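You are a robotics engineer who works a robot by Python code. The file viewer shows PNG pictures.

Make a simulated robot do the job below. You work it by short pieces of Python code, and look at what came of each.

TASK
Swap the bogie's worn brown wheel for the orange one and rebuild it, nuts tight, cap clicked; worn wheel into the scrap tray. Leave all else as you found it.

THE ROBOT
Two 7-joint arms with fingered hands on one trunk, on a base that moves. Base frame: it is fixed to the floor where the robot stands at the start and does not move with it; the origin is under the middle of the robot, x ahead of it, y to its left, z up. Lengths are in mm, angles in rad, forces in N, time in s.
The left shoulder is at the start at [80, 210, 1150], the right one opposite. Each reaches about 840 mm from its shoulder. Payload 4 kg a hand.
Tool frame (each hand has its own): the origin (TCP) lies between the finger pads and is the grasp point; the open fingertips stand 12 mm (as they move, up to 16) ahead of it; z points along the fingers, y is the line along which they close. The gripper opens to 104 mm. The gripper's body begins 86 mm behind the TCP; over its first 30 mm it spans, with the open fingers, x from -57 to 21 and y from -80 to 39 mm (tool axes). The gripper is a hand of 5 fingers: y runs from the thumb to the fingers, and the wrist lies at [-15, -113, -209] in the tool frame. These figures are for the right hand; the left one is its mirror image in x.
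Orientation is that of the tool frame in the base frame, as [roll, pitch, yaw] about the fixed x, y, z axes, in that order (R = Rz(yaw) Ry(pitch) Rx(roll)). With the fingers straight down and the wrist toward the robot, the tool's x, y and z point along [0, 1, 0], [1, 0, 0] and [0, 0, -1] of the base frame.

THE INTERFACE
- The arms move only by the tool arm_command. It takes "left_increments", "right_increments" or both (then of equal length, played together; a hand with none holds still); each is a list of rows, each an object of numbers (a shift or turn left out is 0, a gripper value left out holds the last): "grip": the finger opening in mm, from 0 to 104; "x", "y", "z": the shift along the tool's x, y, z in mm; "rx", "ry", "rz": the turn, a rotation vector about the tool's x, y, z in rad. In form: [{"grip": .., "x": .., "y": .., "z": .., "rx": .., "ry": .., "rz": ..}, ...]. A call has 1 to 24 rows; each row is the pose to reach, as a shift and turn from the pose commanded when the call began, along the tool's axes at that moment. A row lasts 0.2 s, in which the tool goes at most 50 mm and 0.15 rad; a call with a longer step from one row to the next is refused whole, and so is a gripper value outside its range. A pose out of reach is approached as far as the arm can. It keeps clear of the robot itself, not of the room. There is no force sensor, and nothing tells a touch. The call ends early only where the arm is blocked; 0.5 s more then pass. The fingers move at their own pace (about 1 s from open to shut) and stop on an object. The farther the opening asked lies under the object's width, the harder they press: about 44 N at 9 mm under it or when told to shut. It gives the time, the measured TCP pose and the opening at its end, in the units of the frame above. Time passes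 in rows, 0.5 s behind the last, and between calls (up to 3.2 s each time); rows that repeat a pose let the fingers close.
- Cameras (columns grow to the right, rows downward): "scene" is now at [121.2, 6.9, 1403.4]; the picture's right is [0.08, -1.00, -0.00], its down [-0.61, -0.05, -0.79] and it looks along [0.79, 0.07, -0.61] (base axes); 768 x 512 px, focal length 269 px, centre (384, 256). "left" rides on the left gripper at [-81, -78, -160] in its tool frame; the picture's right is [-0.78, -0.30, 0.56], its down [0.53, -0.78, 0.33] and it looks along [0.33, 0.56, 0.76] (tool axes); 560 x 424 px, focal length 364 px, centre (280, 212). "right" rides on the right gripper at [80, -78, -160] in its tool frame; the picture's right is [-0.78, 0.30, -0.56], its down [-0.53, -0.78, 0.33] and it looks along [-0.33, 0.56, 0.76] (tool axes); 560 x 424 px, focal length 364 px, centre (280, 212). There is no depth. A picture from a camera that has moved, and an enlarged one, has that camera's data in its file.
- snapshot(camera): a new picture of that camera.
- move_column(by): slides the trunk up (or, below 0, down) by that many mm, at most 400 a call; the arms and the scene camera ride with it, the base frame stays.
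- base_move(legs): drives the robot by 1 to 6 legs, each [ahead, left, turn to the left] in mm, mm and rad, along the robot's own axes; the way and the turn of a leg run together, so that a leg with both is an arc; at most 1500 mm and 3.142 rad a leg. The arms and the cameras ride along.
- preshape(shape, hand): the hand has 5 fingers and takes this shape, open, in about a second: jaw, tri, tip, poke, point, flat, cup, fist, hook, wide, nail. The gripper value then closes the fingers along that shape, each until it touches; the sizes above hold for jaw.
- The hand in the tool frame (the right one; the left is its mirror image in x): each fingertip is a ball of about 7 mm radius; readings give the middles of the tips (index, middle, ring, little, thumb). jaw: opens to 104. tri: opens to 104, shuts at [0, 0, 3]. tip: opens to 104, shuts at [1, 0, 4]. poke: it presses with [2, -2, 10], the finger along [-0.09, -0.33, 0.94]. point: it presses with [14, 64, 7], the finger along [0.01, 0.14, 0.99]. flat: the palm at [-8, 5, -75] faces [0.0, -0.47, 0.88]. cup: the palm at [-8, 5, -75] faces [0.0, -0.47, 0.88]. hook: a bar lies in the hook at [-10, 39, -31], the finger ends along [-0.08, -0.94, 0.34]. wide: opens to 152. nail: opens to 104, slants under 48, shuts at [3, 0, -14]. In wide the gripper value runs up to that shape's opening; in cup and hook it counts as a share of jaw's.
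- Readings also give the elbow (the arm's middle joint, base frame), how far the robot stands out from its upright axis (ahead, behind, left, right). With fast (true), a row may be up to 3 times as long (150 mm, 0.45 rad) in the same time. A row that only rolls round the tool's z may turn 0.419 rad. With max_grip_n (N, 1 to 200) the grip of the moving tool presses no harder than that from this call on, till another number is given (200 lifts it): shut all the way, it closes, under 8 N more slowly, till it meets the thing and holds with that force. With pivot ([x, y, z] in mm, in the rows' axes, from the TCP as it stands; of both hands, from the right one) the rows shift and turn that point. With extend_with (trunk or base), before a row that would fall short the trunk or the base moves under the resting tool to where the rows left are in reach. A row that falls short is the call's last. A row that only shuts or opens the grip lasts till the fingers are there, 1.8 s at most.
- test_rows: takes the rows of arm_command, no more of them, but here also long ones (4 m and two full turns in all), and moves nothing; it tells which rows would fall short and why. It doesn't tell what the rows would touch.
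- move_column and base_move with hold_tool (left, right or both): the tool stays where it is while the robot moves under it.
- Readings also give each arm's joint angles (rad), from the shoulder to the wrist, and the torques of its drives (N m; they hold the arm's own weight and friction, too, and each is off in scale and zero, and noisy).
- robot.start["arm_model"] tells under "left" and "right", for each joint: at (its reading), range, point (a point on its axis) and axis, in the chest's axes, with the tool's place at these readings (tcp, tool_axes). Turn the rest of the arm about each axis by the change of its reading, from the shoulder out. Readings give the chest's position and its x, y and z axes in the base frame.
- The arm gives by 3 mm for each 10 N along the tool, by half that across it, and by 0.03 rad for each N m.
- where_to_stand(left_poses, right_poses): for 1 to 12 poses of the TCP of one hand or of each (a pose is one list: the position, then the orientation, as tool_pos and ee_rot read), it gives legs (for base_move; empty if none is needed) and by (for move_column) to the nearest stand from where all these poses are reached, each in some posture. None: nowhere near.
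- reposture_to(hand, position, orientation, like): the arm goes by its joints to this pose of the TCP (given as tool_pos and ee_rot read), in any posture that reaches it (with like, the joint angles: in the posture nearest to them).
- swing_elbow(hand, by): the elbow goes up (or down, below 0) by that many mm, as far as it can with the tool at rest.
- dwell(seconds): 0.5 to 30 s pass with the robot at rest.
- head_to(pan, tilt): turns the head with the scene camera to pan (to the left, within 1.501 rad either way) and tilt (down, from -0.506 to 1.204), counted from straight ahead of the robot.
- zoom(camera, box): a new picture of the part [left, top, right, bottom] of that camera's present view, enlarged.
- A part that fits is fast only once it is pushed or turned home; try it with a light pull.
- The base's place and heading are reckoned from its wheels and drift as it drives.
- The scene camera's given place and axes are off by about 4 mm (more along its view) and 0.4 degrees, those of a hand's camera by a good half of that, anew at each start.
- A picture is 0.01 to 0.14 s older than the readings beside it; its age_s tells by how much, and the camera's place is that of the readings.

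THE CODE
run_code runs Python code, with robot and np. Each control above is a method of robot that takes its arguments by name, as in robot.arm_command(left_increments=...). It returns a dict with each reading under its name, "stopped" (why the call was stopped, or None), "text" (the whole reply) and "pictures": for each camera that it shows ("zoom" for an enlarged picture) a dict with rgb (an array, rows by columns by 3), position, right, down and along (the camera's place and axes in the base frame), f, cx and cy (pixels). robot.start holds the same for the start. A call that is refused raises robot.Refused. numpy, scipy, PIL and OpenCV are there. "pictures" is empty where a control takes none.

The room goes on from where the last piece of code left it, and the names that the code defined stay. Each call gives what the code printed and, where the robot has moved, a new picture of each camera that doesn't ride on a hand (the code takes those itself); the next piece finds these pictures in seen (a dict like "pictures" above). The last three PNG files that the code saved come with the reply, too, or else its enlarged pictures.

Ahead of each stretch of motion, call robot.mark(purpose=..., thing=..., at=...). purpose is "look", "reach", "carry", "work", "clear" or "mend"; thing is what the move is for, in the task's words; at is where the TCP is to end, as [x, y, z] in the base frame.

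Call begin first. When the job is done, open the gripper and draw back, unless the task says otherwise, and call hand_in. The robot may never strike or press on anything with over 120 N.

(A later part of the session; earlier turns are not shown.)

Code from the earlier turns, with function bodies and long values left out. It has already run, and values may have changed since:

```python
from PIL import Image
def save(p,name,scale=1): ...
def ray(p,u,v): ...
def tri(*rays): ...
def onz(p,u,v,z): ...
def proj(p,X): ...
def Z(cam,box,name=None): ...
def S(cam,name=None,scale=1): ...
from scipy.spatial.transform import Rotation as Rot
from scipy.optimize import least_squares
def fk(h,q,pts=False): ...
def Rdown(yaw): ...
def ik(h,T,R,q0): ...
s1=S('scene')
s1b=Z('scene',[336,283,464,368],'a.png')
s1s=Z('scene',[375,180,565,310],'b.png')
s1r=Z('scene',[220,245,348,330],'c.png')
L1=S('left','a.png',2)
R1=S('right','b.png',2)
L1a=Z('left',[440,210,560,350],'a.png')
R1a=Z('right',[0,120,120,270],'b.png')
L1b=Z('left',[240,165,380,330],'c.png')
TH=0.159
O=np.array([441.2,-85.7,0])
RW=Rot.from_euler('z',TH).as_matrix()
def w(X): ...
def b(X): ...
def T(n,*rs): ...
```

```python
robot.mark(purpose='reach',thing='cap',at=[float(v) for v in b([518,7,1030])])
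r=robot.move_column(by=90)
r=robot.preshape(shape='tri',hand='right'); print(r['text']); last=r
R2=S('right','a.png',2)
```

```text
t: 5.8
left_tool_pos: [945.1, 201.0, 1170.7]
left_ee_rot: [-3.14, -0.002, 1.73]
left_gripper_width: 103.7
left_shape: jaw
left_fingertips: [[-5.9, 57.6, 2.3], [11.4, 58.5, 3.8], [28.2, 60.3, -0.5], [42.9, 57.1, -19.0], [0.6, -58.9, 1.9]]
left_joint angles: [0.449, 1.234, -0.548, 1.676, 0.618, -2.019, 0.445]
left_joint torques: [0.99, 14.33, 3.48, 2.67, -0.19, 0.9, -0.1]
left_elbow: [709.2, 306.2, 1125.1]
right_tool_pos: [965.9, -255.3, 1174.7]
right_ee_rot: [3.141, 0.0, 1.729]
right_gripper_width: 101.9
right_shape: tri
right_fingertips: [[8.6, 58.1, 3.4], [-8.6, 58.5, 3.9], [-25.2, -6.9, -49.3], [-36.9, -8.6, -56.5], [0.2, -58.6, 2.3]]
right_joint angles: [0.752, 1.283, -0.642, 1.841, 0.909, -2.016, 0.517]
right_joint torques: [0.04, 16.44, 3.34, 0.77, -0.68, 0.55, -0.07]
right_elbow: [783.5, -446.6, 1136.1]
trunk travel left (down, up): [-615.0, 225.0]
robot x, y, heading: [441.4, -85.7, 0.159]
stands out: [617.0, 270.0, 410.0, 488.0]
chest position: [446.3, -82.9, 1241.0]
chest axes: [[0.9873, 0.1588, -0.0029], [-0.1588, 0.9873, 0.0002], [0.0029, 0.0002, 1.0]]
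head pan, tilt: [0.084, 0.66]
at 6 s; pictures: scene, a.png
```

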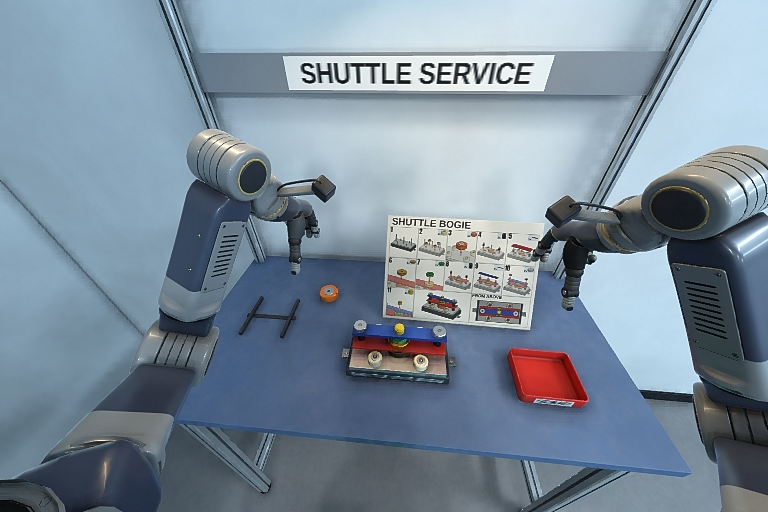

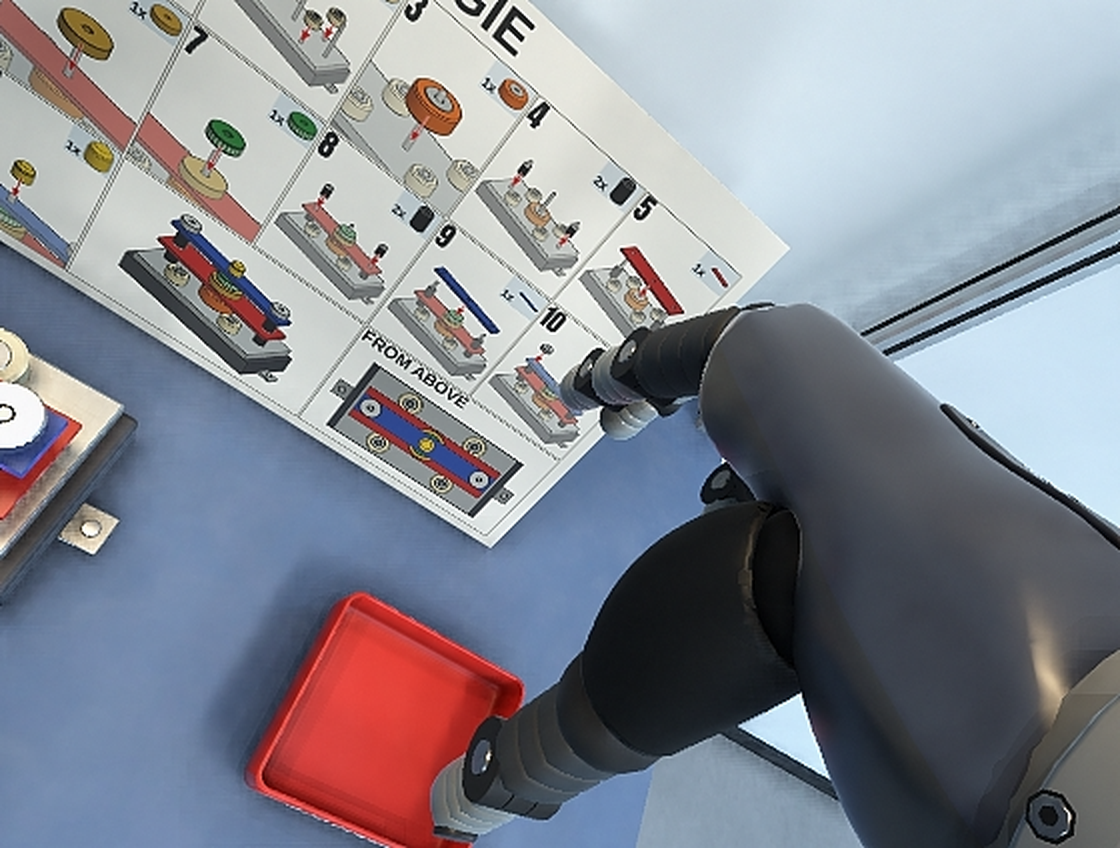

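```python
def pose_of(r,h): return np.array(r[h+'_tool_pos'],float),Rot.from_euler('xyz',r[h+'_ee_rot']).as_matrix()
def RwY(yaw,tilt=(0,0)): return RW@Rot.from_rotvec([tilt[0],tilt[1],0]).as_matrix()@Rdown(yaw)
def wx(X): return RW.T@(np.array(X,float)-O)
def yaw_of(R):
    y=RW.T@R[:,1]; return float(np.arctan2(y[1],y[0]))
CMD={};CUR={}
for h in ('left','right'):
    t,R=pose_of(last,h); CMD[h]=(t,R); CUR[h]=np.r_[wx(t),yaw_of(R)]
def path(p0,wps,v=45,wv=0.14,rad=25,vend=None,vstart=None,acc=18):
    # wps: (x,y,z,yaw[,grip]) ; grip is given as the leg to that point begins
    P=[np.array(p0,float)]+[np.array(p[:4],float) for p in wps]
    G=[p[4] if len(p)>4 else None for p in wps]
    D=[P[0]];leg=[0]
    for i in range(1,len(P)):
        if i<len(P)-1:
            a,c=P[i-1]-P[i],P[i+1]-P[i];la,lc=max(np.linalg.norm(a[:3]),1e-6),max(np.linalg.norm(c[:3]),1e-6)
            A=P[i]+a*min(.45,rad/la);C=P[i]+c*min(.45,rad/lc)
            s0_=D[-1]
            for t in np.linspace(0,1,60)[1:]: D.append(s0_+(A-s0_)*t);leg.append(i-1)
            for t in np.linspace(0,1,30)[1:]: D.append((1-t)**2*A+2*t*(1-t)*P[i]+t*t*C);leg.append(i-1 if t<.5 else i)
        else:
            s0_=D[-1]
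            for t in np.linspace(0,1,60)[1:]: D.append(s0_+(P[i]-s0_)*t);leg.append(i-1)
    D=np.array(D);d=np.diff(D,axis=0)
    ds=np.maximum(np.linalg.norm(d[:,:3],axis=1),np.abs(d[:,3])*v/wv)+1e-9;s=np.r_[0,np.cumsum(ds)]
    v0=vstart or min(v,10);v1=vend or min(v,8)
    sm=(s[1:]+s[:-1])/2
    vv=np.minimum(v,np.minimum(np.sqrt(v0**2+2*acc*sm),np.sqrt(v1**2+2*acc*0.6*(s[-1]-sm))))
    tt=np.r_[0,np.cumsum(ds/vv)];n=max(1,int(np.ceil(tt[-1])))
    out=[];done=set()
    for k in range(1,n+1):
        t=tt[-1]*k/n;p=np.array([np.interp(t,tt,D[:,j]) for j in range(4)])
        li=leg[min(len(leg)-1,np.searchsorted(tt,t))];g=None
        for j in range(li+1):
            if j not in done:
                done.add(j)
                if G[j] is not None:g=G[j]
        out.append((p,g))
    return out
def rows_for(h,seq):
    t0,R0_=CMD[h];rows=[];
    for p,g in seq:
        t=b(p[:3]);R=RwY(p[3],TILT[h]);d=R0_.T@(t-t0);rv=Rot.from_matrix(R0_.T@R).as_rotvec()
        dy=p[3]-CUR[h][3]
        if abs(dy)>3.0: rv=np.array([0,0,-dy])
        row=dict(x=float(d[0]),y=float(d[1]),z=float(d[2]),rx=float(rv[0]),ry=float(rv[1]),rz=float(rv[2]))
        if g is not None: row['grip']=float(g)
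        rows.append(row)
    return rows
TILT={'left':(0,0),'right':(0,0)}
LOG=[]
def status(r,hs=('left','right')):
    for h in hs:
        t,R=pose_of(r,h);e=Rot.from_matrix(R@CMD[h][1].T).as_rotvec()
        print(h,'at',w(t),'yaw %.3f'%yaw_of(R),'err',(wx(t)-CUR[h][:3]).round(1),(RW.T@e).round(3),'grip',r[h+'_gripper_width'],'tips',r[h+'_fingertips'][0],r[h+'_fingertips'][1],r[h+'_fingertips'][4],'\n   q',r[h+'_joint angles'],'tq',r[h+'_joint torques'])
    print('t',r['t'],'stopped',r['stopped'],'chest',w(r['chest position']))
def play(left=None,right=None,quiet=False,**kw):
    global last
    seqs={h:list(s) for h,s in (('left',left),('right',right)) if s}
    n=max(len(s) for s in seqs.values())
    for h in seqs: seqs[h]+= [(seqs[h][-1][0],None)]*(n-len(seqs[h]))
    for i in range(0,n,24):
        a={h+'_increments':rows_for(h,s[i:i+24]) for h,s in seqs.items()}
        r=robot.arm_command(**a,**kw);last=r
        for h,s in seqs.items():
            p=s[i:i+24][-1][0];CUR[h]=np.array(p,float);CMD[h]=(b(p[:3]),RwY(p[3],TILT[h]))
        LOG.append((dict((h,CUR[h].copy()) for h in CUR),{k:v for k,v in r.items() if k!='pictures'}))
        if r['stopped']:
            print('STOPPED',r['text']);status(r,seqs.keys());raise RuntimeError('stopped')
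    if not quiet: status(r,seqs.keys())
    return r
def P(h,*wps,**k): return path(CUR[h],wps,**k)
def go(h,*wps,kw={},quiet=False,**k): return play(**{h:P(h,*wps,**k)},quiet=quiet,**kw)
def mark(purpose,thing,p): robot.mark(purpose=purpose,thing=thing,at=[round(float(v),1) for v in b(p[:3])])
def test(h,*ps):
    r=robot.test_rows(**{h+'_increments':rows_for(h,[(np.array(p[:4],float),None) for p in ps])});print(r['text'])
def ZW(cam,Xw,half,name=None):
    # enlarged picture around a point of the work frame
    p=S(cam);u,v=proj(p,b(Xw));H,W_=p['rgb'].shape[:2];hx=half;hy=half*H/W_
    u=min(max(u,hx),W_-hx);v=min(max(v,hy),H-hy)
    return Z(cam,[u-hx,v-hy,u+hx,v+hy],name)
def oz(p,u,v,z):
    o,d=ray(p,u,v);return wx(o+d*(z-o[2])/d[2]).round(2)
print(CUR)
s2b=ZW('scene',[518,7,930],64,'a.png')
L2a=ZW('left',[518,101,950],60,'b.png');R2a=ZW('right',[518,-87,950],60,'c.png')
print(len(P('right',(518,7,1030,0.3,50))))
test('right',(518,7,1030,0.3),(518,7,975,0.3),(385,-60,865,0.3),(518,-87,1000,0),(518,-87,970,-1),(518,-87,970,0.5),(518,-87,970,1.8))
```

```text
{'left': array([5.42937329e+02, 2.03300657e+02, 1.17070000e+03, 2.06858513e-04]), 'right': array([ 4.91228570e+02, -2.50536907e+02,  1.17470000e+03, -7.96326795e-04])}
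9
every row is in reach
right fingertips at the last pose, as now bent (base frame): [[935.0, -38.0, 968.0], [951.0, -31.0, 967.0], [990.0, -86.0, 1021.0], [1002.0, -83.0, 1027.0], [987.0, -144.0, 969.0]]
at 6 s; pictures: scene, a.png, b.png, c.png
```

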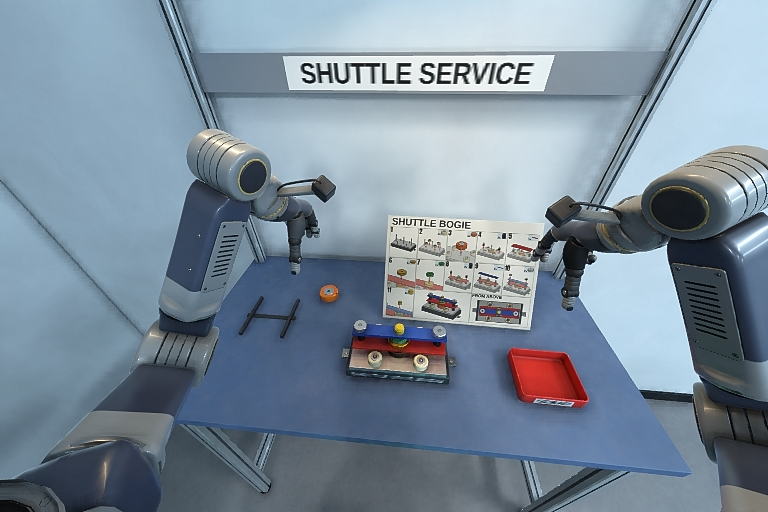

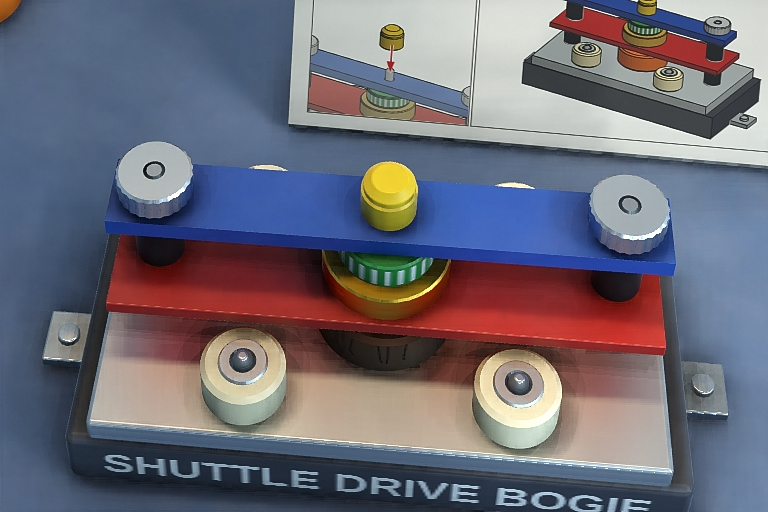

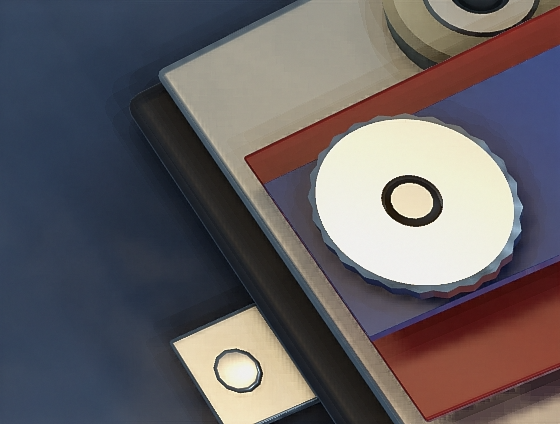

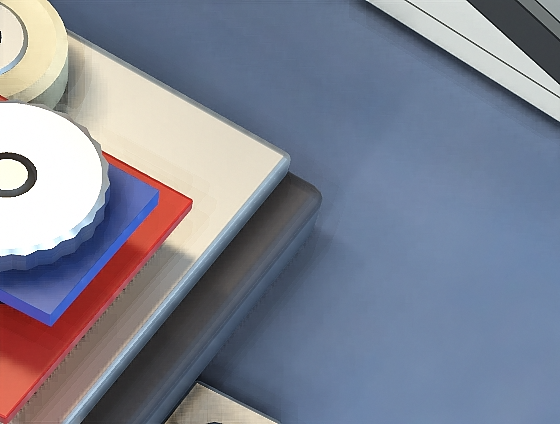

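```python
mark('reach','cap',(518,7,1015))
go('right',(518,7,1060,0.2,46),(518,7,1015,0.2))
R3=S('right','a.png',2)
R3a=ZW('right',[518,7,985],70,'b.png')
s3b=ZW('scene',[518,7,960],64,'c.png')
```

```text
right at [ 516.6    7.2 1015.9] yaw 0.202 err [-1.4  0.2  0.9] [-0.001  0.006  0.002] grip 43.9 tips [8.2, 29.6, 4.2] [-8.9, 30.3, 4.1] [-0.4, -31.4, 3.5] 
   q [0.305, 1.241, -1.309, 1.686, 0.698, -1.529, 1.018] tq [0.34, 15.41, 4.93, 2.05, -1.21, 0.28, -0.08]
t 8.8 stopped None chest [   4.9    3.8 1238.9]
at 9 s; pictures: scene, a.png, b.png, c.png
```

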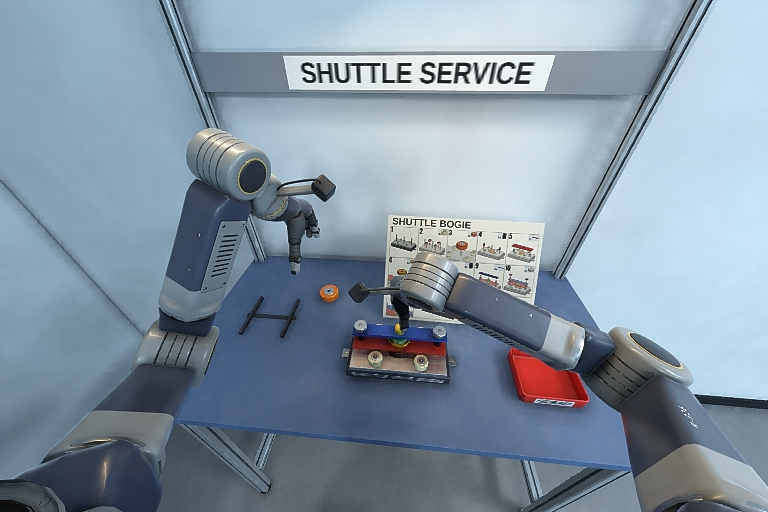

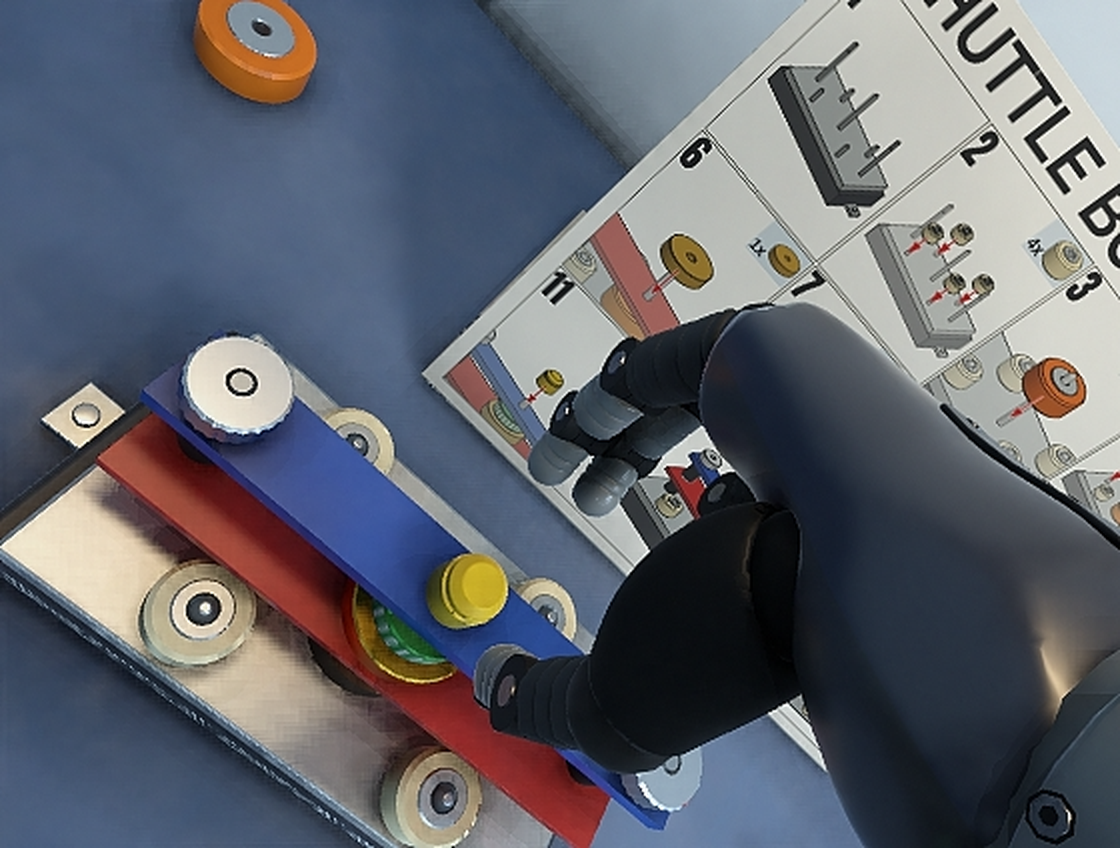

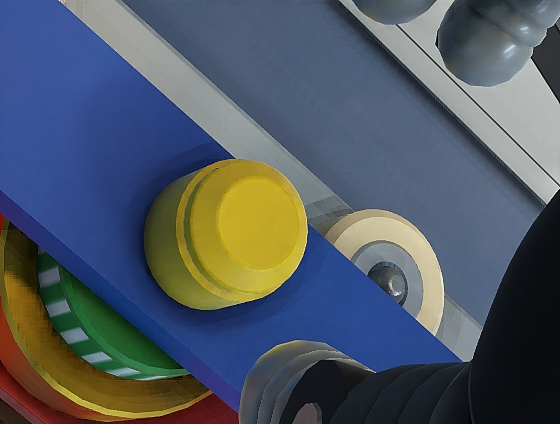

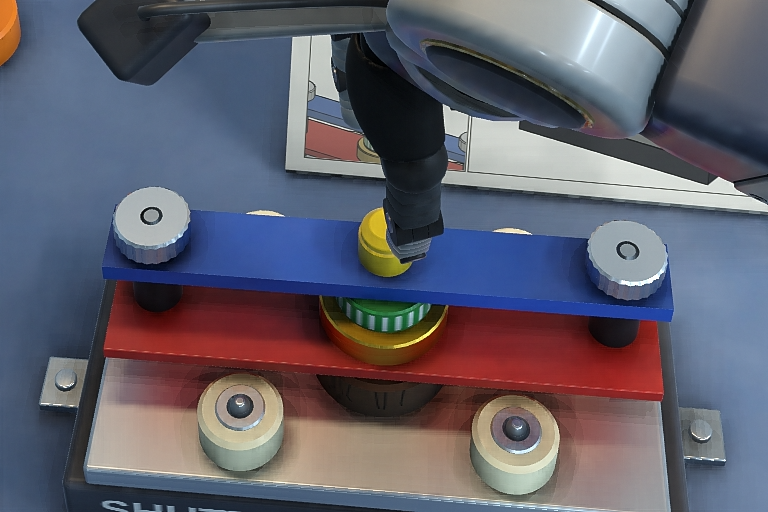

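```python
R3b=Z('right',[15,155,175,260],'a.png');R3c=Z('right',[190,330,360,424],'b.png');R3d=Z('right',[240,200,340,276],'c.png')
def dot(p,pts,name,scale=1):
    from PIL import ImageDraw
    im=Image.fromarray(p['rgb'].astype(np.uint8)).resize((p['rgb'].shape[1]*scale,p['rgb'].shape[0]*scale));d=ImageDraw.Draw(im)
    for X in pts:
        u,v=proj(p,X)*scale;d.line([u-4,v,u+4,v],fill=(255,0,0));d.line([u,v-4,u,v+4],fill=(255,0,0))
    im.save(name)
t,R=pose_of(last,'right')
tips=[t+R@np.array(x) for x in last['right_fingertips']]
print([proj(R3d,x).round(1) for x in tips[:2]],[proj(s3b,x).round(1) for x in tips[4:]],proj(R3c,tips[4]), R3d['f'])
```

```text
[array([193.9, 173.1]), array([322.9, 251.6])] [array([403.9, 241.6])] [200.8631548  150.62868588] 2031.0
at 9 s; pictures: a.png, b.png, c.png
```

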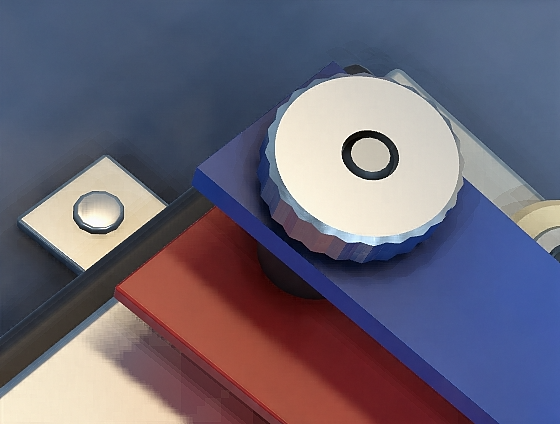

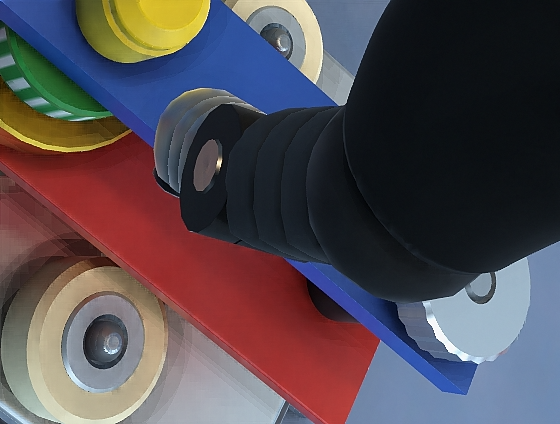

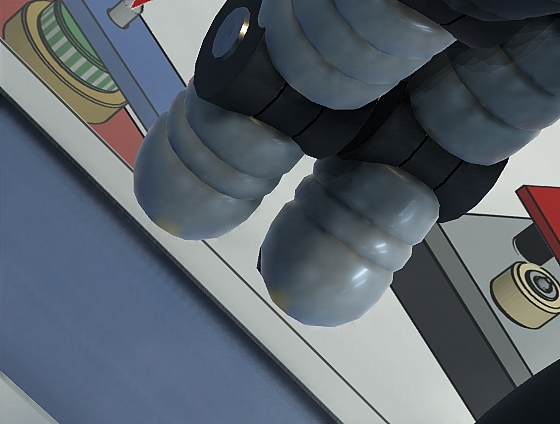

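```python
OBS=[]  # (picture, cam, name, u, v)
def ob(p,cam,**k):
    for n,(u,v) in k.items(): OBS.append((p,cam,n,u,v))
ob(s1b,'scene',Lnut=(131.5,91),Rnut=(653,126),Lbolt=(40,285),Rbolt=(729,337),blueFL=(79,148),blueFR=(702,189),redFL=(80,240),LtabFL=(12,312),RtabFR=(756,369),cap=(389,100))
ob(s1r,'scene',orange=(630,148))
ob(s2b,'scene',Lnut=(154,170),Rnut=(630,204.5),Lbolt=(69,332),Rbolt=(703,382),blueFL=(107,221),blueFR=(674,263),redFL=(108,304),cap=(389,179))
ob(s3b,'scene',Lnut=(151.5,215),Rnut=(628,250))
ob(L1a,'left',Lnut=(443.5,172.5),Lbolt=(315,332),blueFL=(406,291),redFL=(458,361),LtabFL=(310,382),LtabBL=(264,312),redBL=(314,156))
ob(L1b,'left',orange=(279.5,93.5))
ob(L2a,'left',Lnut=(412,200.5),Lbolt=(238.5,370),blueFL=(370,336),redFL=(424,419),LtabBL=(171,342),redBL=(245,158))
ob(R1a,'right',Rnut=(3,109),Rbolt=(149,345),blueFR=(33,221),RtabFR=(153,388),blueBR=(114,133))
ob(R2a,'right',Rnut=(9,174.5),blueFR=(50,314),blueBR=(159,192))
ob(R3b,'right',Lnut=(370.5,154.5),Lbolt=(98,210),blueFL=(198,167),redFL=(116,287),LtabFL=(18,220),LtabBL=(107,155))
ob(R3c,'right',Rnut=(481,287),blueFR=(467,391))
ob(R3a,'right',cap=(257,223))
ob(R3,'right',orange=(262/2,29/2))
CAMERR={c:np.zeros(6) for c in ('scene','left','right')}
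def cor(p,cam,e=None):
    e=CAMERR[cam] if e is None else e
    C=np.array([p['right'],p['down'],p['along']]).T
    U,_,Vt=np.linalg.svd(C);C=U@Vt
    C2=C@Rot.from_rotvec(e[3:]).as_matrix()
    q=dict(p);q['position']=np.array(p['position'])+C@e[:3];q['right'],q['down'],q['along']=C2.T
    return q
FIX=[]  # (picture, cam, base point, u, v, sigma mm): points known from readings
FIX+=[(R3d,'right',tips[0],198,176,.7),(R3d,'right',tips[1],325,261,.7)]
PT={}
def bundle(verbose=True):
    names=sorted({o[2] for o in OBS});names=[n for n in names if len({(o[1],tuple(np.round(o[0]['position']/15))) for o in OBS if o[2]==n})>1]
    X0=[tri(*[ray(o[0],o[3],o[4]) for o in OBS if o[2]==n])[0] for n in names]
    cams=['scene','left','right']
    keys=sorted({(o[1],tuple(o[0]['position'])) for o in OBS+FIX})
    def f(x,show=False):
        E={c:x[6*i:6*i+6] for i,c in enumerate(cams)};X=x[18:18+3*len(names)].reshape(-1,3);N=x[18+3*len(names):].reshape(-1,6);res=[]
        for p,c,n,u,v in OBS:
            if n not in names: continue
            q=cor(p,c,E[c]+N[keys.index((c,tuple(p['position'])))]);Y=X[names.index(n)];dist=(Y-q['position'])@q['along']
            e=(proj(q,Y)-[u,v])*dist/p['f'];res+=list(e/max(.15,1.0*dist/p['f']))
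            if show and np.abs(e).max()>.5:print('  res',c,n,e.round(1))
        for p,c,Y,u,v,sg in FIX:
            q=cor(p,c,E[c]);dist=(Y-q['position'])@q['along'];res+=list((proj(q,Y)-[u,v])*dist/p['f']/sg)
        for c in cams:
            k=1 if c=='scene' else .6
            res+=list(E[c][:3]/(3*k))+list(E[c][3:]/(.005*k))
        res+=list((N/[.4,.4,.4,.0012,.0012,.0012]).ravel())
        return np.array(res)
    x0=np.r_[np.zeros(18),np.ravel(X0),np.zeros(6*len(keys))]
    s=least_squares(f,x0,x_scale='jac',loss='soft_l1',f_scale=2);f(s.x,verbose)
    cov=np.linalg.inv(s.jac.T@s.jac);sd=np.sqrt(np.diag(cov))
    for i,c in enumerate(cams):
        CAMERR[c]=s.x[6*i:6*i+6]
        if verbose:print(c,CAMERR[c][:3].round(1),CAMERR[c][3:].round(4),sd[6*i:6*i+3].round(1))
    for i,n in enumerate(names):
        PT[n]=wx(s.x[18+3*i:21+3*i])
        if verbose:print(n,PT[n].round(1),sd[18+3*i:21+3*i].round(1))
    print('cost',s.cost)
bundle()
```

```text
res scene blueFL [-0.6  0.2]
  res left blueFL [ 0.5 -0.4]
  res right Rnut [ 0.3 -0.8]
  res right blueFR [-0.3  0.7]
scene [0.4 1.6 1.8] [-0.0007 -0.0021  0.0001] [1.7 1.8 1.7]
left [ 2.5 -1.3  0.4] [0.0023 0.0002 0.0009] [1.4 1.  1.4]
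right [-0.3 -0.9 -2.8] [ 0.     -0.0005 -0.0013] [0.6 0.7 1.7]
Lbolt [517.7 144.6 855.8] [1.5 1.  2.9]
Lnut [517.7  99.8 973.3] [1.4 0.8 2.2]
LtabBL [529.6 154.1 851.6] [1.6 1.1 3.4]
LtabFL [506.2 153.8 852.7] [1.5 1.  3. ]
Rbolt [ 516.  -130.4  856.3] [1.5 1.  2.4]
Rnut [516.8 -85.1 973.2] [1.3 0.8 1.8]
RtabFR [ 504.7 -139.6  853.2] [1.5 1.  2.5]
blueBR [ 530.1 -103.6  963. ] [1.7 1.2 4.1]
blueFL [503.  117.9 958.2] [1.4 0.8 2.2]
blueFR [ 502.2 -102.5  958.6] [1.2 0.8 1.8]
cap [517.3   7.7 977.8] [1.3 0.7 1.9]
orange [719.  239.5 871.4] [5.  3.3 6. ]
redBL [545.8 117.4 921.8] [1.9 0.9 5.7]
redFL [490.2 117.7 922. ] [1.3 0.8 2.4]
cost 33.03931307867384
at 9 s; pictures: none, as the robot has not moved
```

```python
mark('reach','cap',(517.8,7.4,971))
go('right',(517.8,7.4,971,0.2),v=25)
R4a=ZW('right',[517,7,972],50,'a.png')
def grip(h,g,n=1,quiet=False,**kw): return play(**{h:[(CUR[h].copy(),g)]+[(CUR[h].copy(),None)]*(n-1)},quiet=quiet,**kw)
```

```text
right at [515.3   7.5 971.3] yaw 0.200 err [-2.5  0.1  0.3] [-0.001  0.006  0.   ] grip 43.9 tips [8.2, 29.6, 4.2] [-8.9, 30.3, 4.1] [-0.4, -31.4, 3.5] 
   q [0.328, 1.155, -1.395, 1.67, 0.609, -1.445, 1.042] tq [-0.02, 15.54, 4.89, 2.51, -1.22, 0.34, -0.1]
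t 9.7 stopped None chest [   4.7    3.7 1239.2]
at 10 s; pictures: scene, a.png
```

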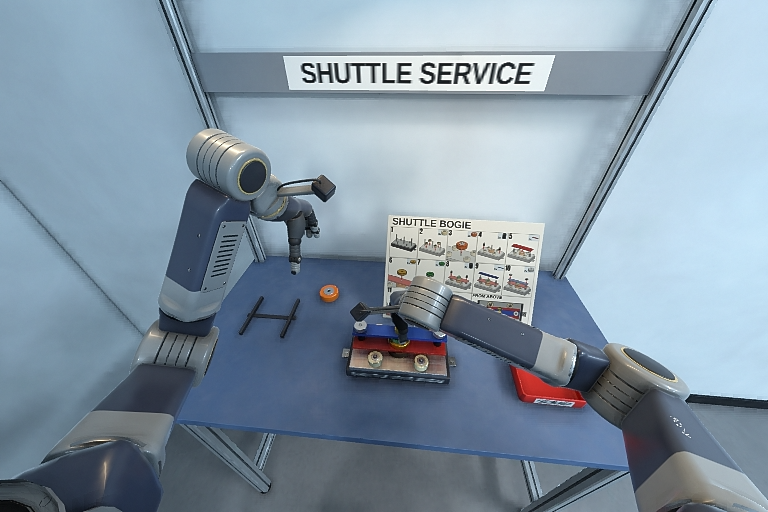

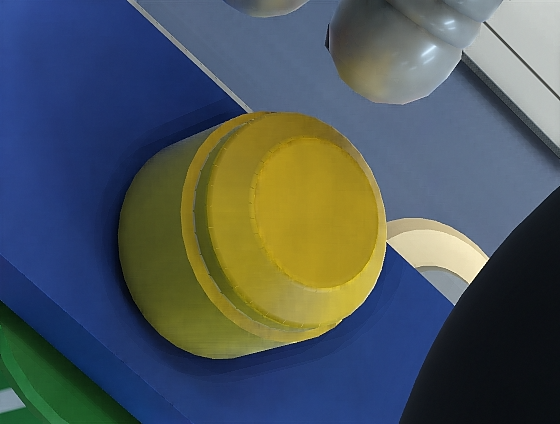

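```python
def intool(h,X,r=None):
    t,R=pose_of(r or last,h);return (R.T@(b(X)-t)).round(2)
X=oz(cor(R4a,'right'),316,212,977.8);print(X,intool('right',X))
ob(R4a,'right',cap=(316,212))
```

```text
[516.26   6.81 977.8 ] [-0.88  0.77 -6.51]
at 10 s; pictures: none, as the robot has not moved
```

```python
grip('right',0,kw=None) if False else None
r=grip('right',0,max_grip_n=35)
R5a=Z('right',[200,225,330,323],'a.png'); capref=(R5a,r)
mark('work','cap',(517.8,7.4,1005))
go('right',(517.8,7.4,1005,0.2),v=8,vstart=3)
R5b=Z('right',[200,225,330,323],'b.png')
R5c=ZW('right',[517,7,975],70,'c.png')
```

```text
right at [516.    6.  973.7] yaw 0.198 err [-1.8 -1.4  2.7] [-0.002  0.003 -0.002] grip 15.6 tips [8.8, 15.7, 3.5] [-8.7, 14.5, 3.9] [-0.2, -11.8, 1.8] 
   q [0.328, 1.157, -1.395, 1.67, 0.607, -1.447, 1.042] tq [-0.63, 13.8, 4.35, 3.06, -0.31, 0.7, -0.07]
t 11.2 stopped None chest [   4.9    3.6 1239.2]
right at [ 516.4    6.8 1005.5] yaw 0.203 err [-1.4 -0.6  0.5] [-0.001  0.006  0.003] grip 3.1 tips [11.3, 18.0, 5.9] [-10.1, -4.8, -3.8] [0.0, -6.6, 2.1] 
   q [0.309, 1.215, -1.319, 1.684, 0.672, -1.515, 1.018] tq [0.25, 15.96, 4.8, 1.83, -1.24, 0.36, -0.07]
t 12.7 stopped None chest [   4.9    4.  1239.2]
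at 13 s; pictures: scene, a.png, b.png, c.png
```

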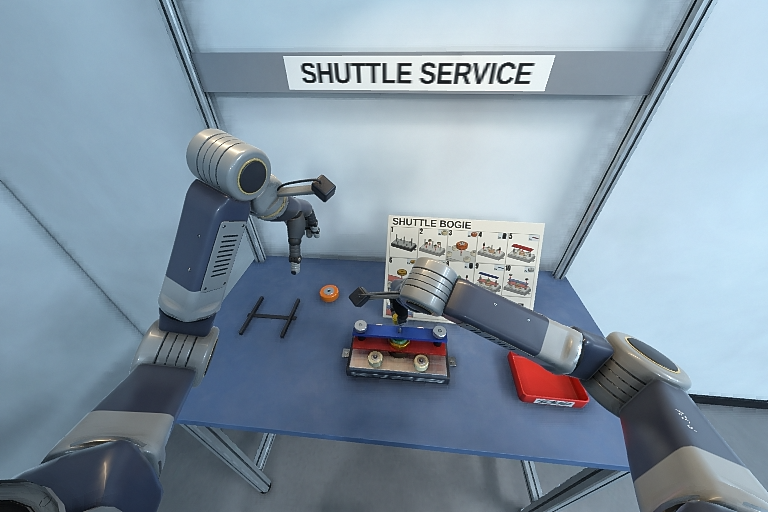

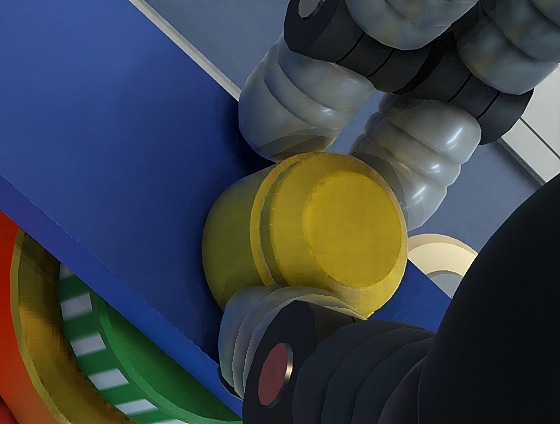

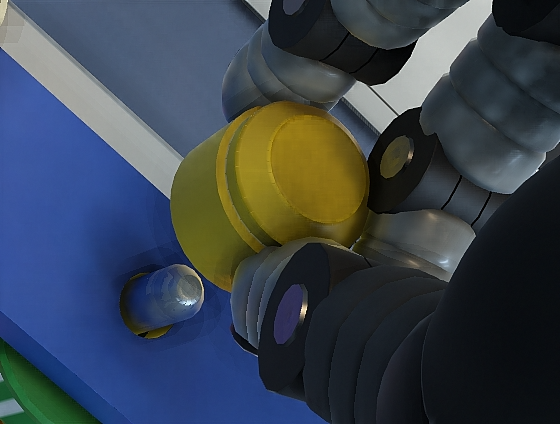

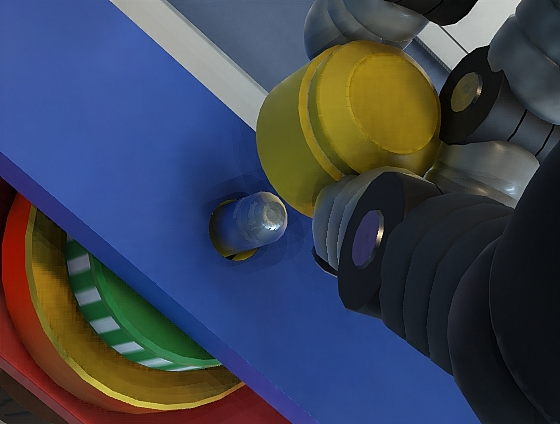

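```python
from PIL import ImageDraw
def circ(c,r,n=np.array([0,0,1.]),m=48):
    n=n/np.linalg.norm(n);a=np.cross(n,[1,0,0]);a/=np.linalg.norm(a);c2=np.cross(n,a)
    return [np.array(c)+r*(np.cos(t)*a+np.sin(t)*c2) for t in np.linspace(0,2*np.pi,m+1)]
def overlay(p,cam,curves,name,scale=2,col=(255,0,255)):
    q=cor(p,cam);im=Image.fromarray(p['rgb'].astype(np.uint8));im=im.resize((im.width*scale,im.height*scale),Image.LANCZOS);d=ImageDraw.Draw(im)
    for cv in curves:
        uv=[tuple((proj(q,b(X))+.5)*scale) for X in cv]
        if len(uv)==1:
            u,v=uv[0];d.line([u-5,v,u+5,v],fill=col);d.line([u,v-5,u,v+5],fill=col)
        else: d.line(uv,fill=col)
    im.save(name)
s5=ZW('scene',[517,7,985],45,'c.png')
c=oz(cor(R4a,'right'),316,212,977.8)
overlay(R4a,'right',[circ(c,6.3),circ(c-[0,0,3],9.7),circ(c-[0,0,7],11),circ(c-[0,0,19.3],11)],'a.png')
for z in (1010,1012,1014):
    X=oz(cor(R5b,'right'),319,168,z);print(X,intool('right',X))
c=oz(cor(R5b,'right'),319,168,1011.5)
overlay(R5b,'right',[circ(c,6.3),circ(c-[0,0,3],9.7),circ(c-[0,0,7],11),circ(c-[0,0,19.3],11)],'b.png')
```

```text
[ 522.78   14.34 1010.  ] [ 6.07  7.74 -4.55]
[ 521.54   15.08 1012.  ] [ 7.05  6.66 -6.54]
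[ 520.3    15.81 1014.  ] [ 8.01  5.58 -8.54]
at 13 s; pictures: c.png, a.png, b.png
```

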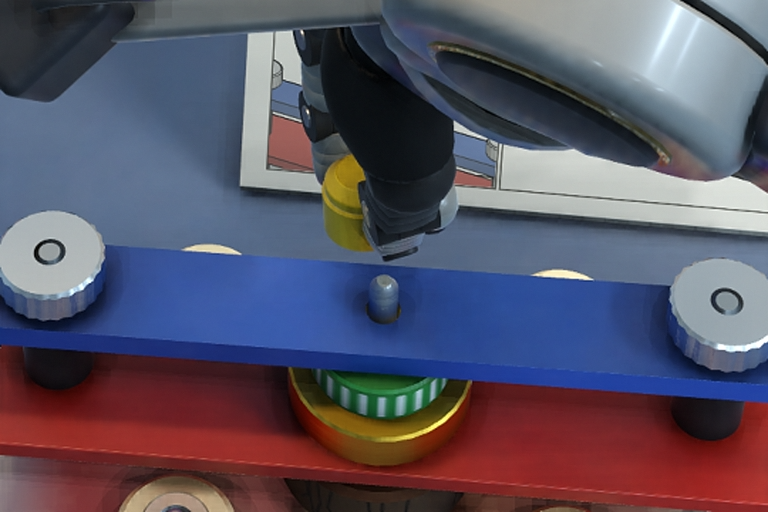

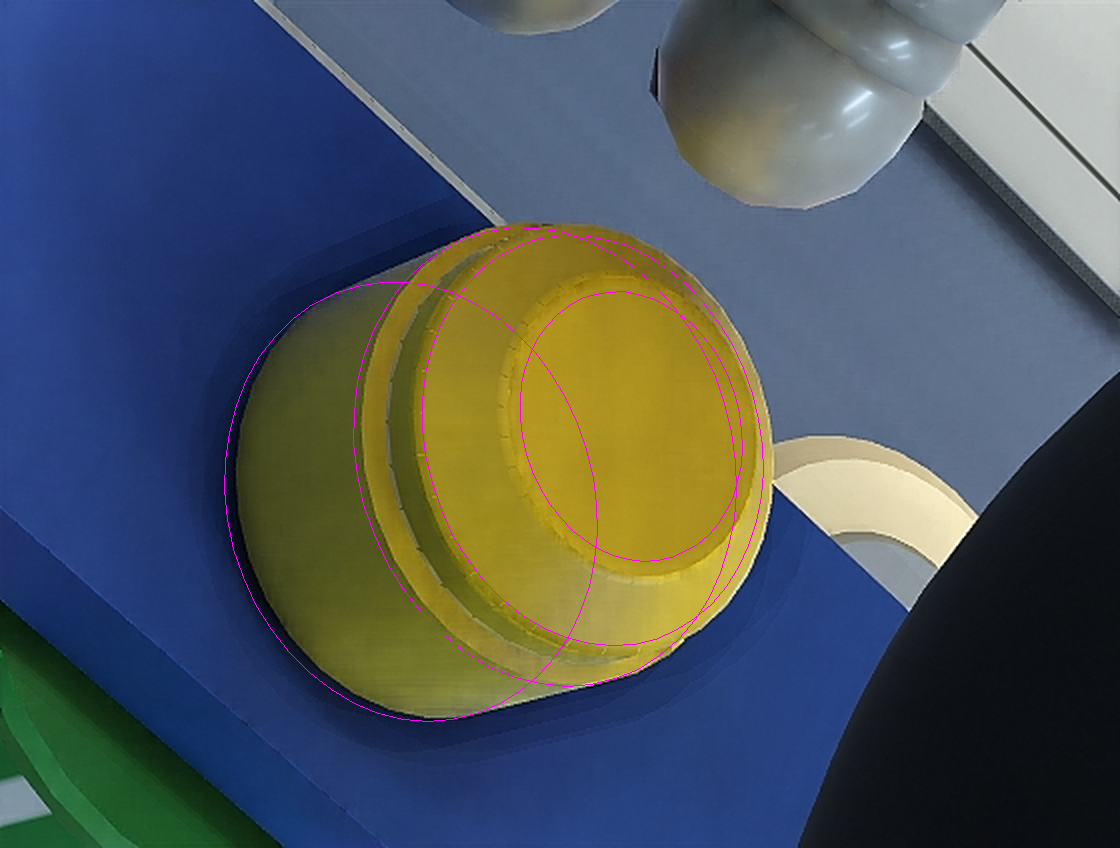

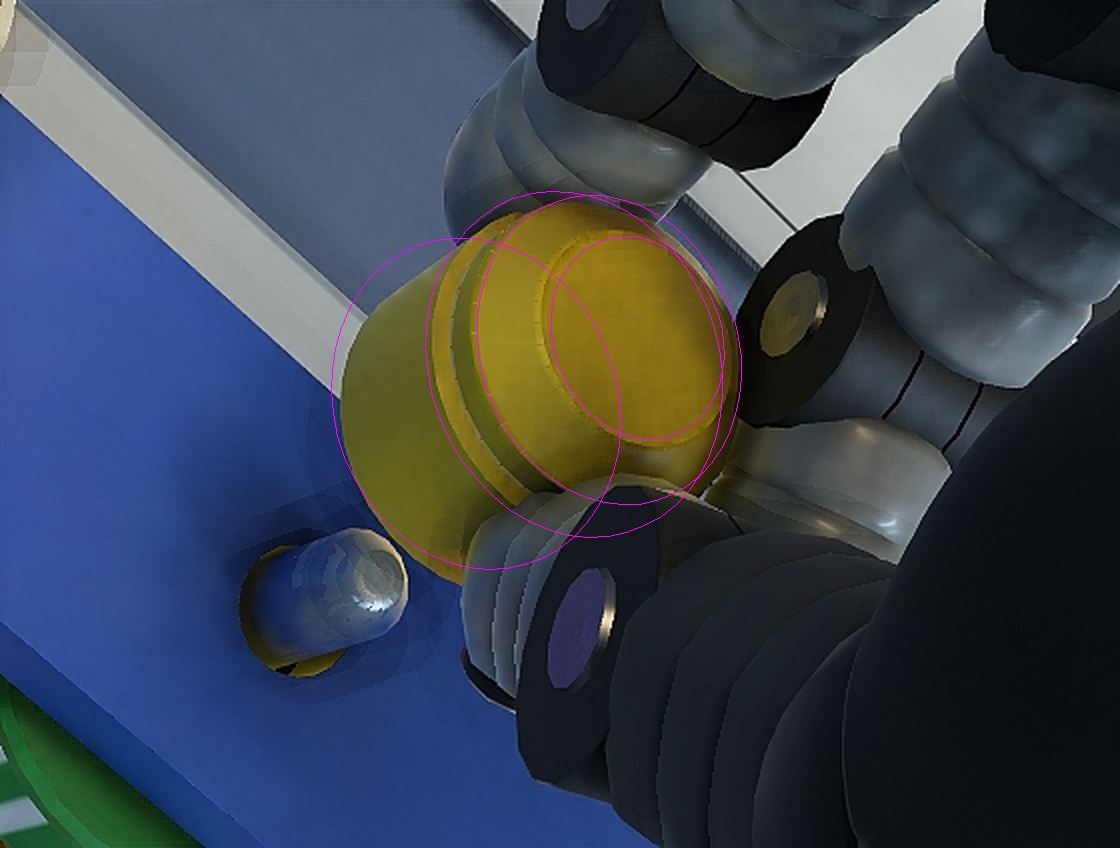

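```python
mark('carry','cap',(545,-195,865))
go('right',(545,-195,1005,0.2),(545,-195,867,0.2),rad=45,v=40,vend=5)
R6=Z('right',[190,215,340,328],'a.png'); s6=ZW('scene',[545,-195,860],45,'b.png')
R6f=S('right','c.png',2)
```

```text
right at [ 543.7 -194.6  869.1] yaw 0.203 err [-1.3  0.4  2.1] [-0.001  0.006  0.003] grip 1.4 tips [9.0, 16.6, 6.1] [-9.5, -4.0, -2.6] [2.3, -8.3, 3.1] 
   q [0.984, 0.908, -1.552, 1.611, 0.627, -1.026, 0.478] tq [0.0, 12.88, 4.68, 4.06, -0.56, 0.54, -0.07]
t 16.2 stopped None chest [   5.4    1.8 1240.1]
at 16 s; pictures: scene, a.png, b.png, c.png
```

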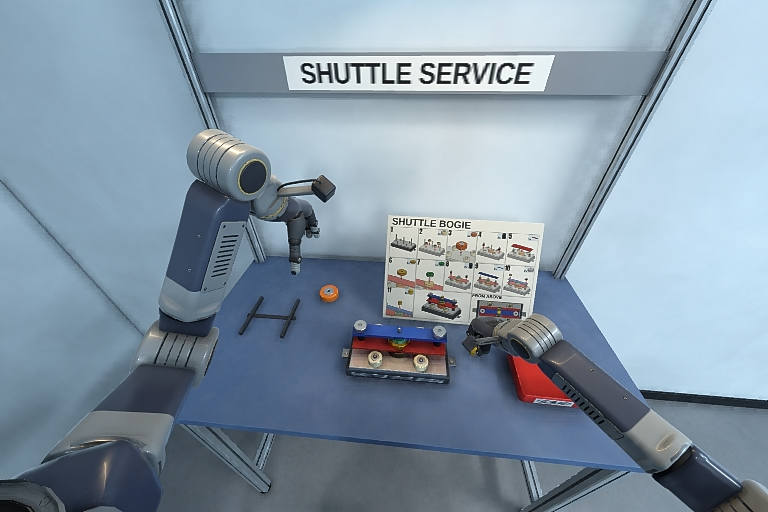

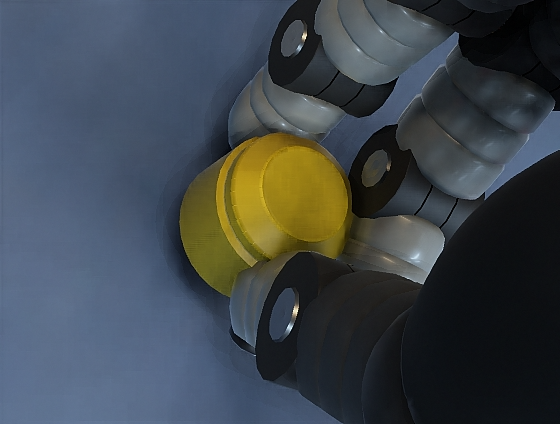

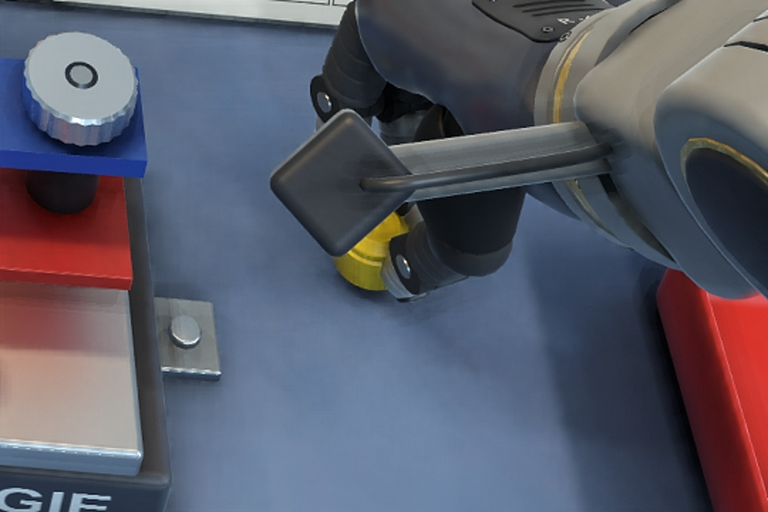

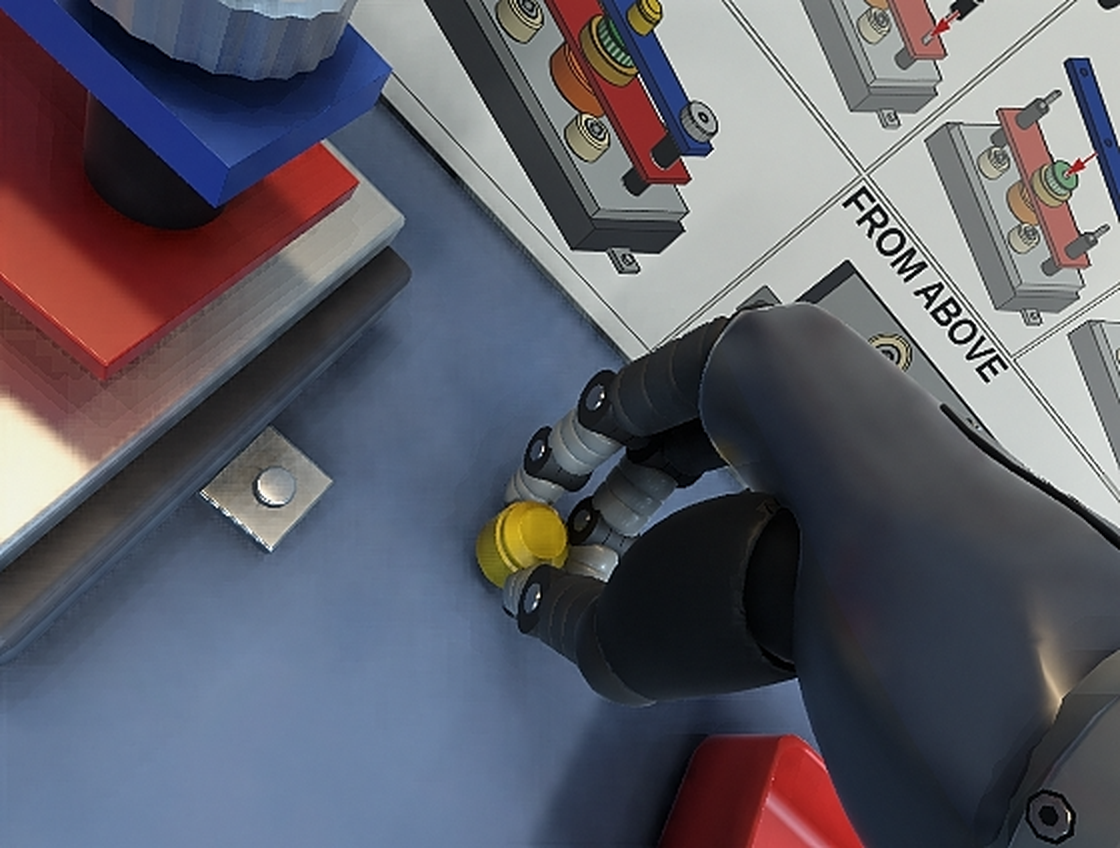

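```python
ob(R6f,'right',RtabFR=(269/2,548/2),Rbolt=(276/2,485/2),blueFR=(226/2,167/2),blueBR=(391/2,69/2),redFR=(106/2,370/2),RtabBR=(333/2,483/2))
ob(s6,'scene',RtabFR=(220,372),Rbolt=(186,329),blueFR=(147,160),Rnut=(81,75),redFR=(131,277),RtabBR=(213,302))
bundle()
go('right',(545,-195,861,0.2),v=4)
R6=Z('right',[190,215,340,328],'a.png')
```

```text
res scene blueFL [-0.6  0.1]
  res left blueFL [ 0.5 -0.4]
  res right Rnut [ 0.2 -1. ]
  res right blueFR [-0.3  0.6]
  res right orange [ 0.4 -0.7]
  res right RtabFR [0.  0.6]
scene [1.  1.7 2.2] [-0.0013 -0.0027  0.0001] [1.6 1.7 1.7]
left [ 2.8 -1.4  0.4] [0.0016 0.0008 0.0009] [1.4 1.  1.4]
right [-0.1 -1.2 -2.4] [-0.0013 -0.0014 -0.0017] [0.5 0.6 1.6]
Lbolt [517.2 144.2 855.7] [1.3 0.9 2.5]
Lnut [517.4  99.5 973. ] [1.3 0.7 1.9]
LtabBL [529.2 153.8 851.1] [1.4 1.  2.9]
LtabFL [505.7 153.4 852.6] [1.3 0.9 2.5]
Rbolt [ 515.8 -130.6  855.9] [1.3 0.7 2. ]
Rnut [516.6 -85.3 972.8] [1.1 0.7 1.5]
RtabBR [ 527.  -140.3  853.5] [2.  0.8 3.3]
RtabFR [ 504.5 -139.7  852.8] [1.2 0.7 2. ]
blueBR [ 531.2 -103.2  959.1] [1.1 0.7 1.5]
blueFL [502.7 117.5 958. ] [1.2 0.8 1.9]
blueFR [ 501.8 -102.8  958.3] [1.1 0.7 1.5]
cap [516.9   7.4 977.7] [1.2 0.7 1.6]
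orange [718.8 239.2 870.7] [4.7 3.2 5.6]
redBL [545.4 117.  921.5] [1.8 0.8 5.6]
redFL [489.9 117.3 921.9] [1.2 0.8 2. ]
redFR [ 489.1 -103.   921.9] [1.1 0.7 1.7]
cost 43.273308187964204
right at [ 543.1 -194.6  863.6] yaw 0.201 err [-1.9  0.4  2.6] [-0.001  0.005  0.001] grip 1.3 tips [11.3, 17.7, 6.1] [-9.7, -5.1, -2.5] [2.3, -8.3, 3.1] 
   q [0.986, 0.897, -1.555, 1.602, 0.618, -1.014, 0.476] tq [-0.59, 11.3, 4.07, 3.76, 0.06, 0.32, -0.1]
t 17.1 stopped None chest [   5.     1.7 1240.1]
at 17 s; pictures: scene, a.png
```

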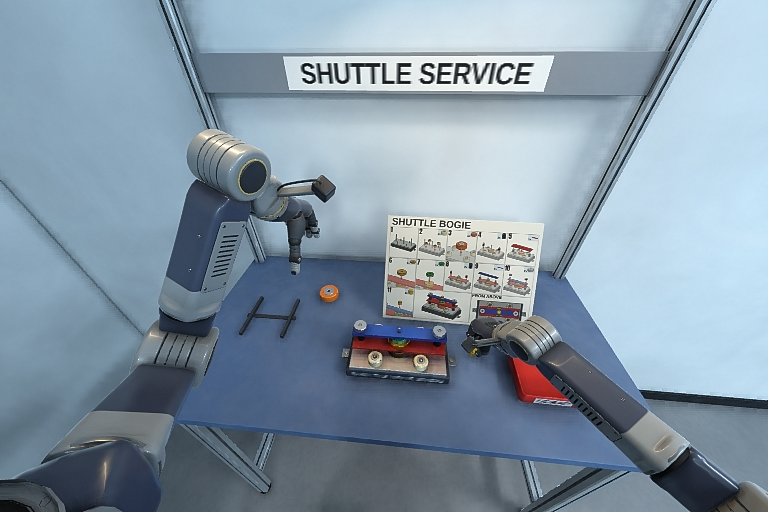

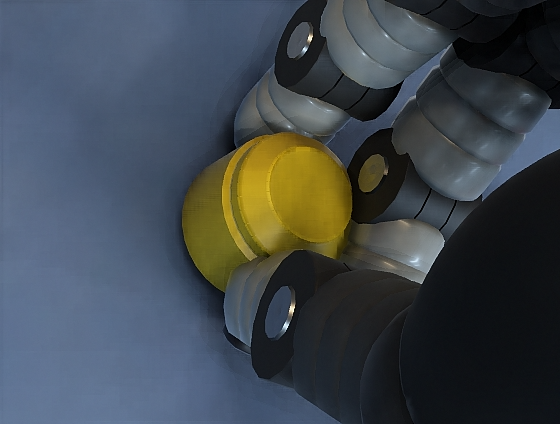

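```python
def rebase(h,dp,dr):
    t,R=CMD[h];CMD[h]=(t+RW@np.array(dp,float),Rot.from_rotvec(RW@np.array(dr,float)).as_matrix()@R)
mark('clear','cap',(545,-195,900))
grip('right',46,quiet=True)
R7=Z('right',[190,215,340,328],'a.png'); r7=last
rebase('right',(-1.6,0,1.0),(-0.001,0.0055,0.002))
test('right',(545,-195,1000,0),(516.6,-85.3,1000,-1.2),(516.6,-85.3,971,-1.2),(516.6,-85.3,971,0),(516.6,-85.3,971,1),(516.6,-85.3,971,2.0))
mark('reach','right nut',(516.6,-85.3,992))
go('right',(545,-195,1015,0.1),(516.6,-85.3,1020,-1.0),(516.6,-85.3,992,-1.2),rad=40)
R8=ZW('right',[516.6,-85.3,975],60,'b.png'); s8=ZW('scene',[516.6,-85.3,975],45,'c.png')
```

```text
every row is in reach
right fingertips at the last pose, as now bent (base frame): [[940.0, -67.0, 967.0], [955.0, -57.0, 967.0], [989.0, -80.0, 1027.0], [999.0, -74.0, 1034.0], [981.0, -113.0, 968.0]]
right at [515.5 -83.9 993.6] yaw -1.199 err [-1.1  1.4  1.6] [-0.003 -0.003  0.001] grip 47.1 tips [9.3, 29.8, 4.4] [-8.3, 29.6, 4.3] [-0.7, -30.9, 2.9] 
   q [0.155, 1.491, -1.597, 1.381, 1.042, -2.005, 2.337] tq [-0.13, 17.96, 4.79, 0.4, -0.91, -0.56, -0.15]
t 22.3 stopped None chest [   4.7    3.  1237.7]
at 22 s; pictures: scene, a.png, b.png, c.png
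```

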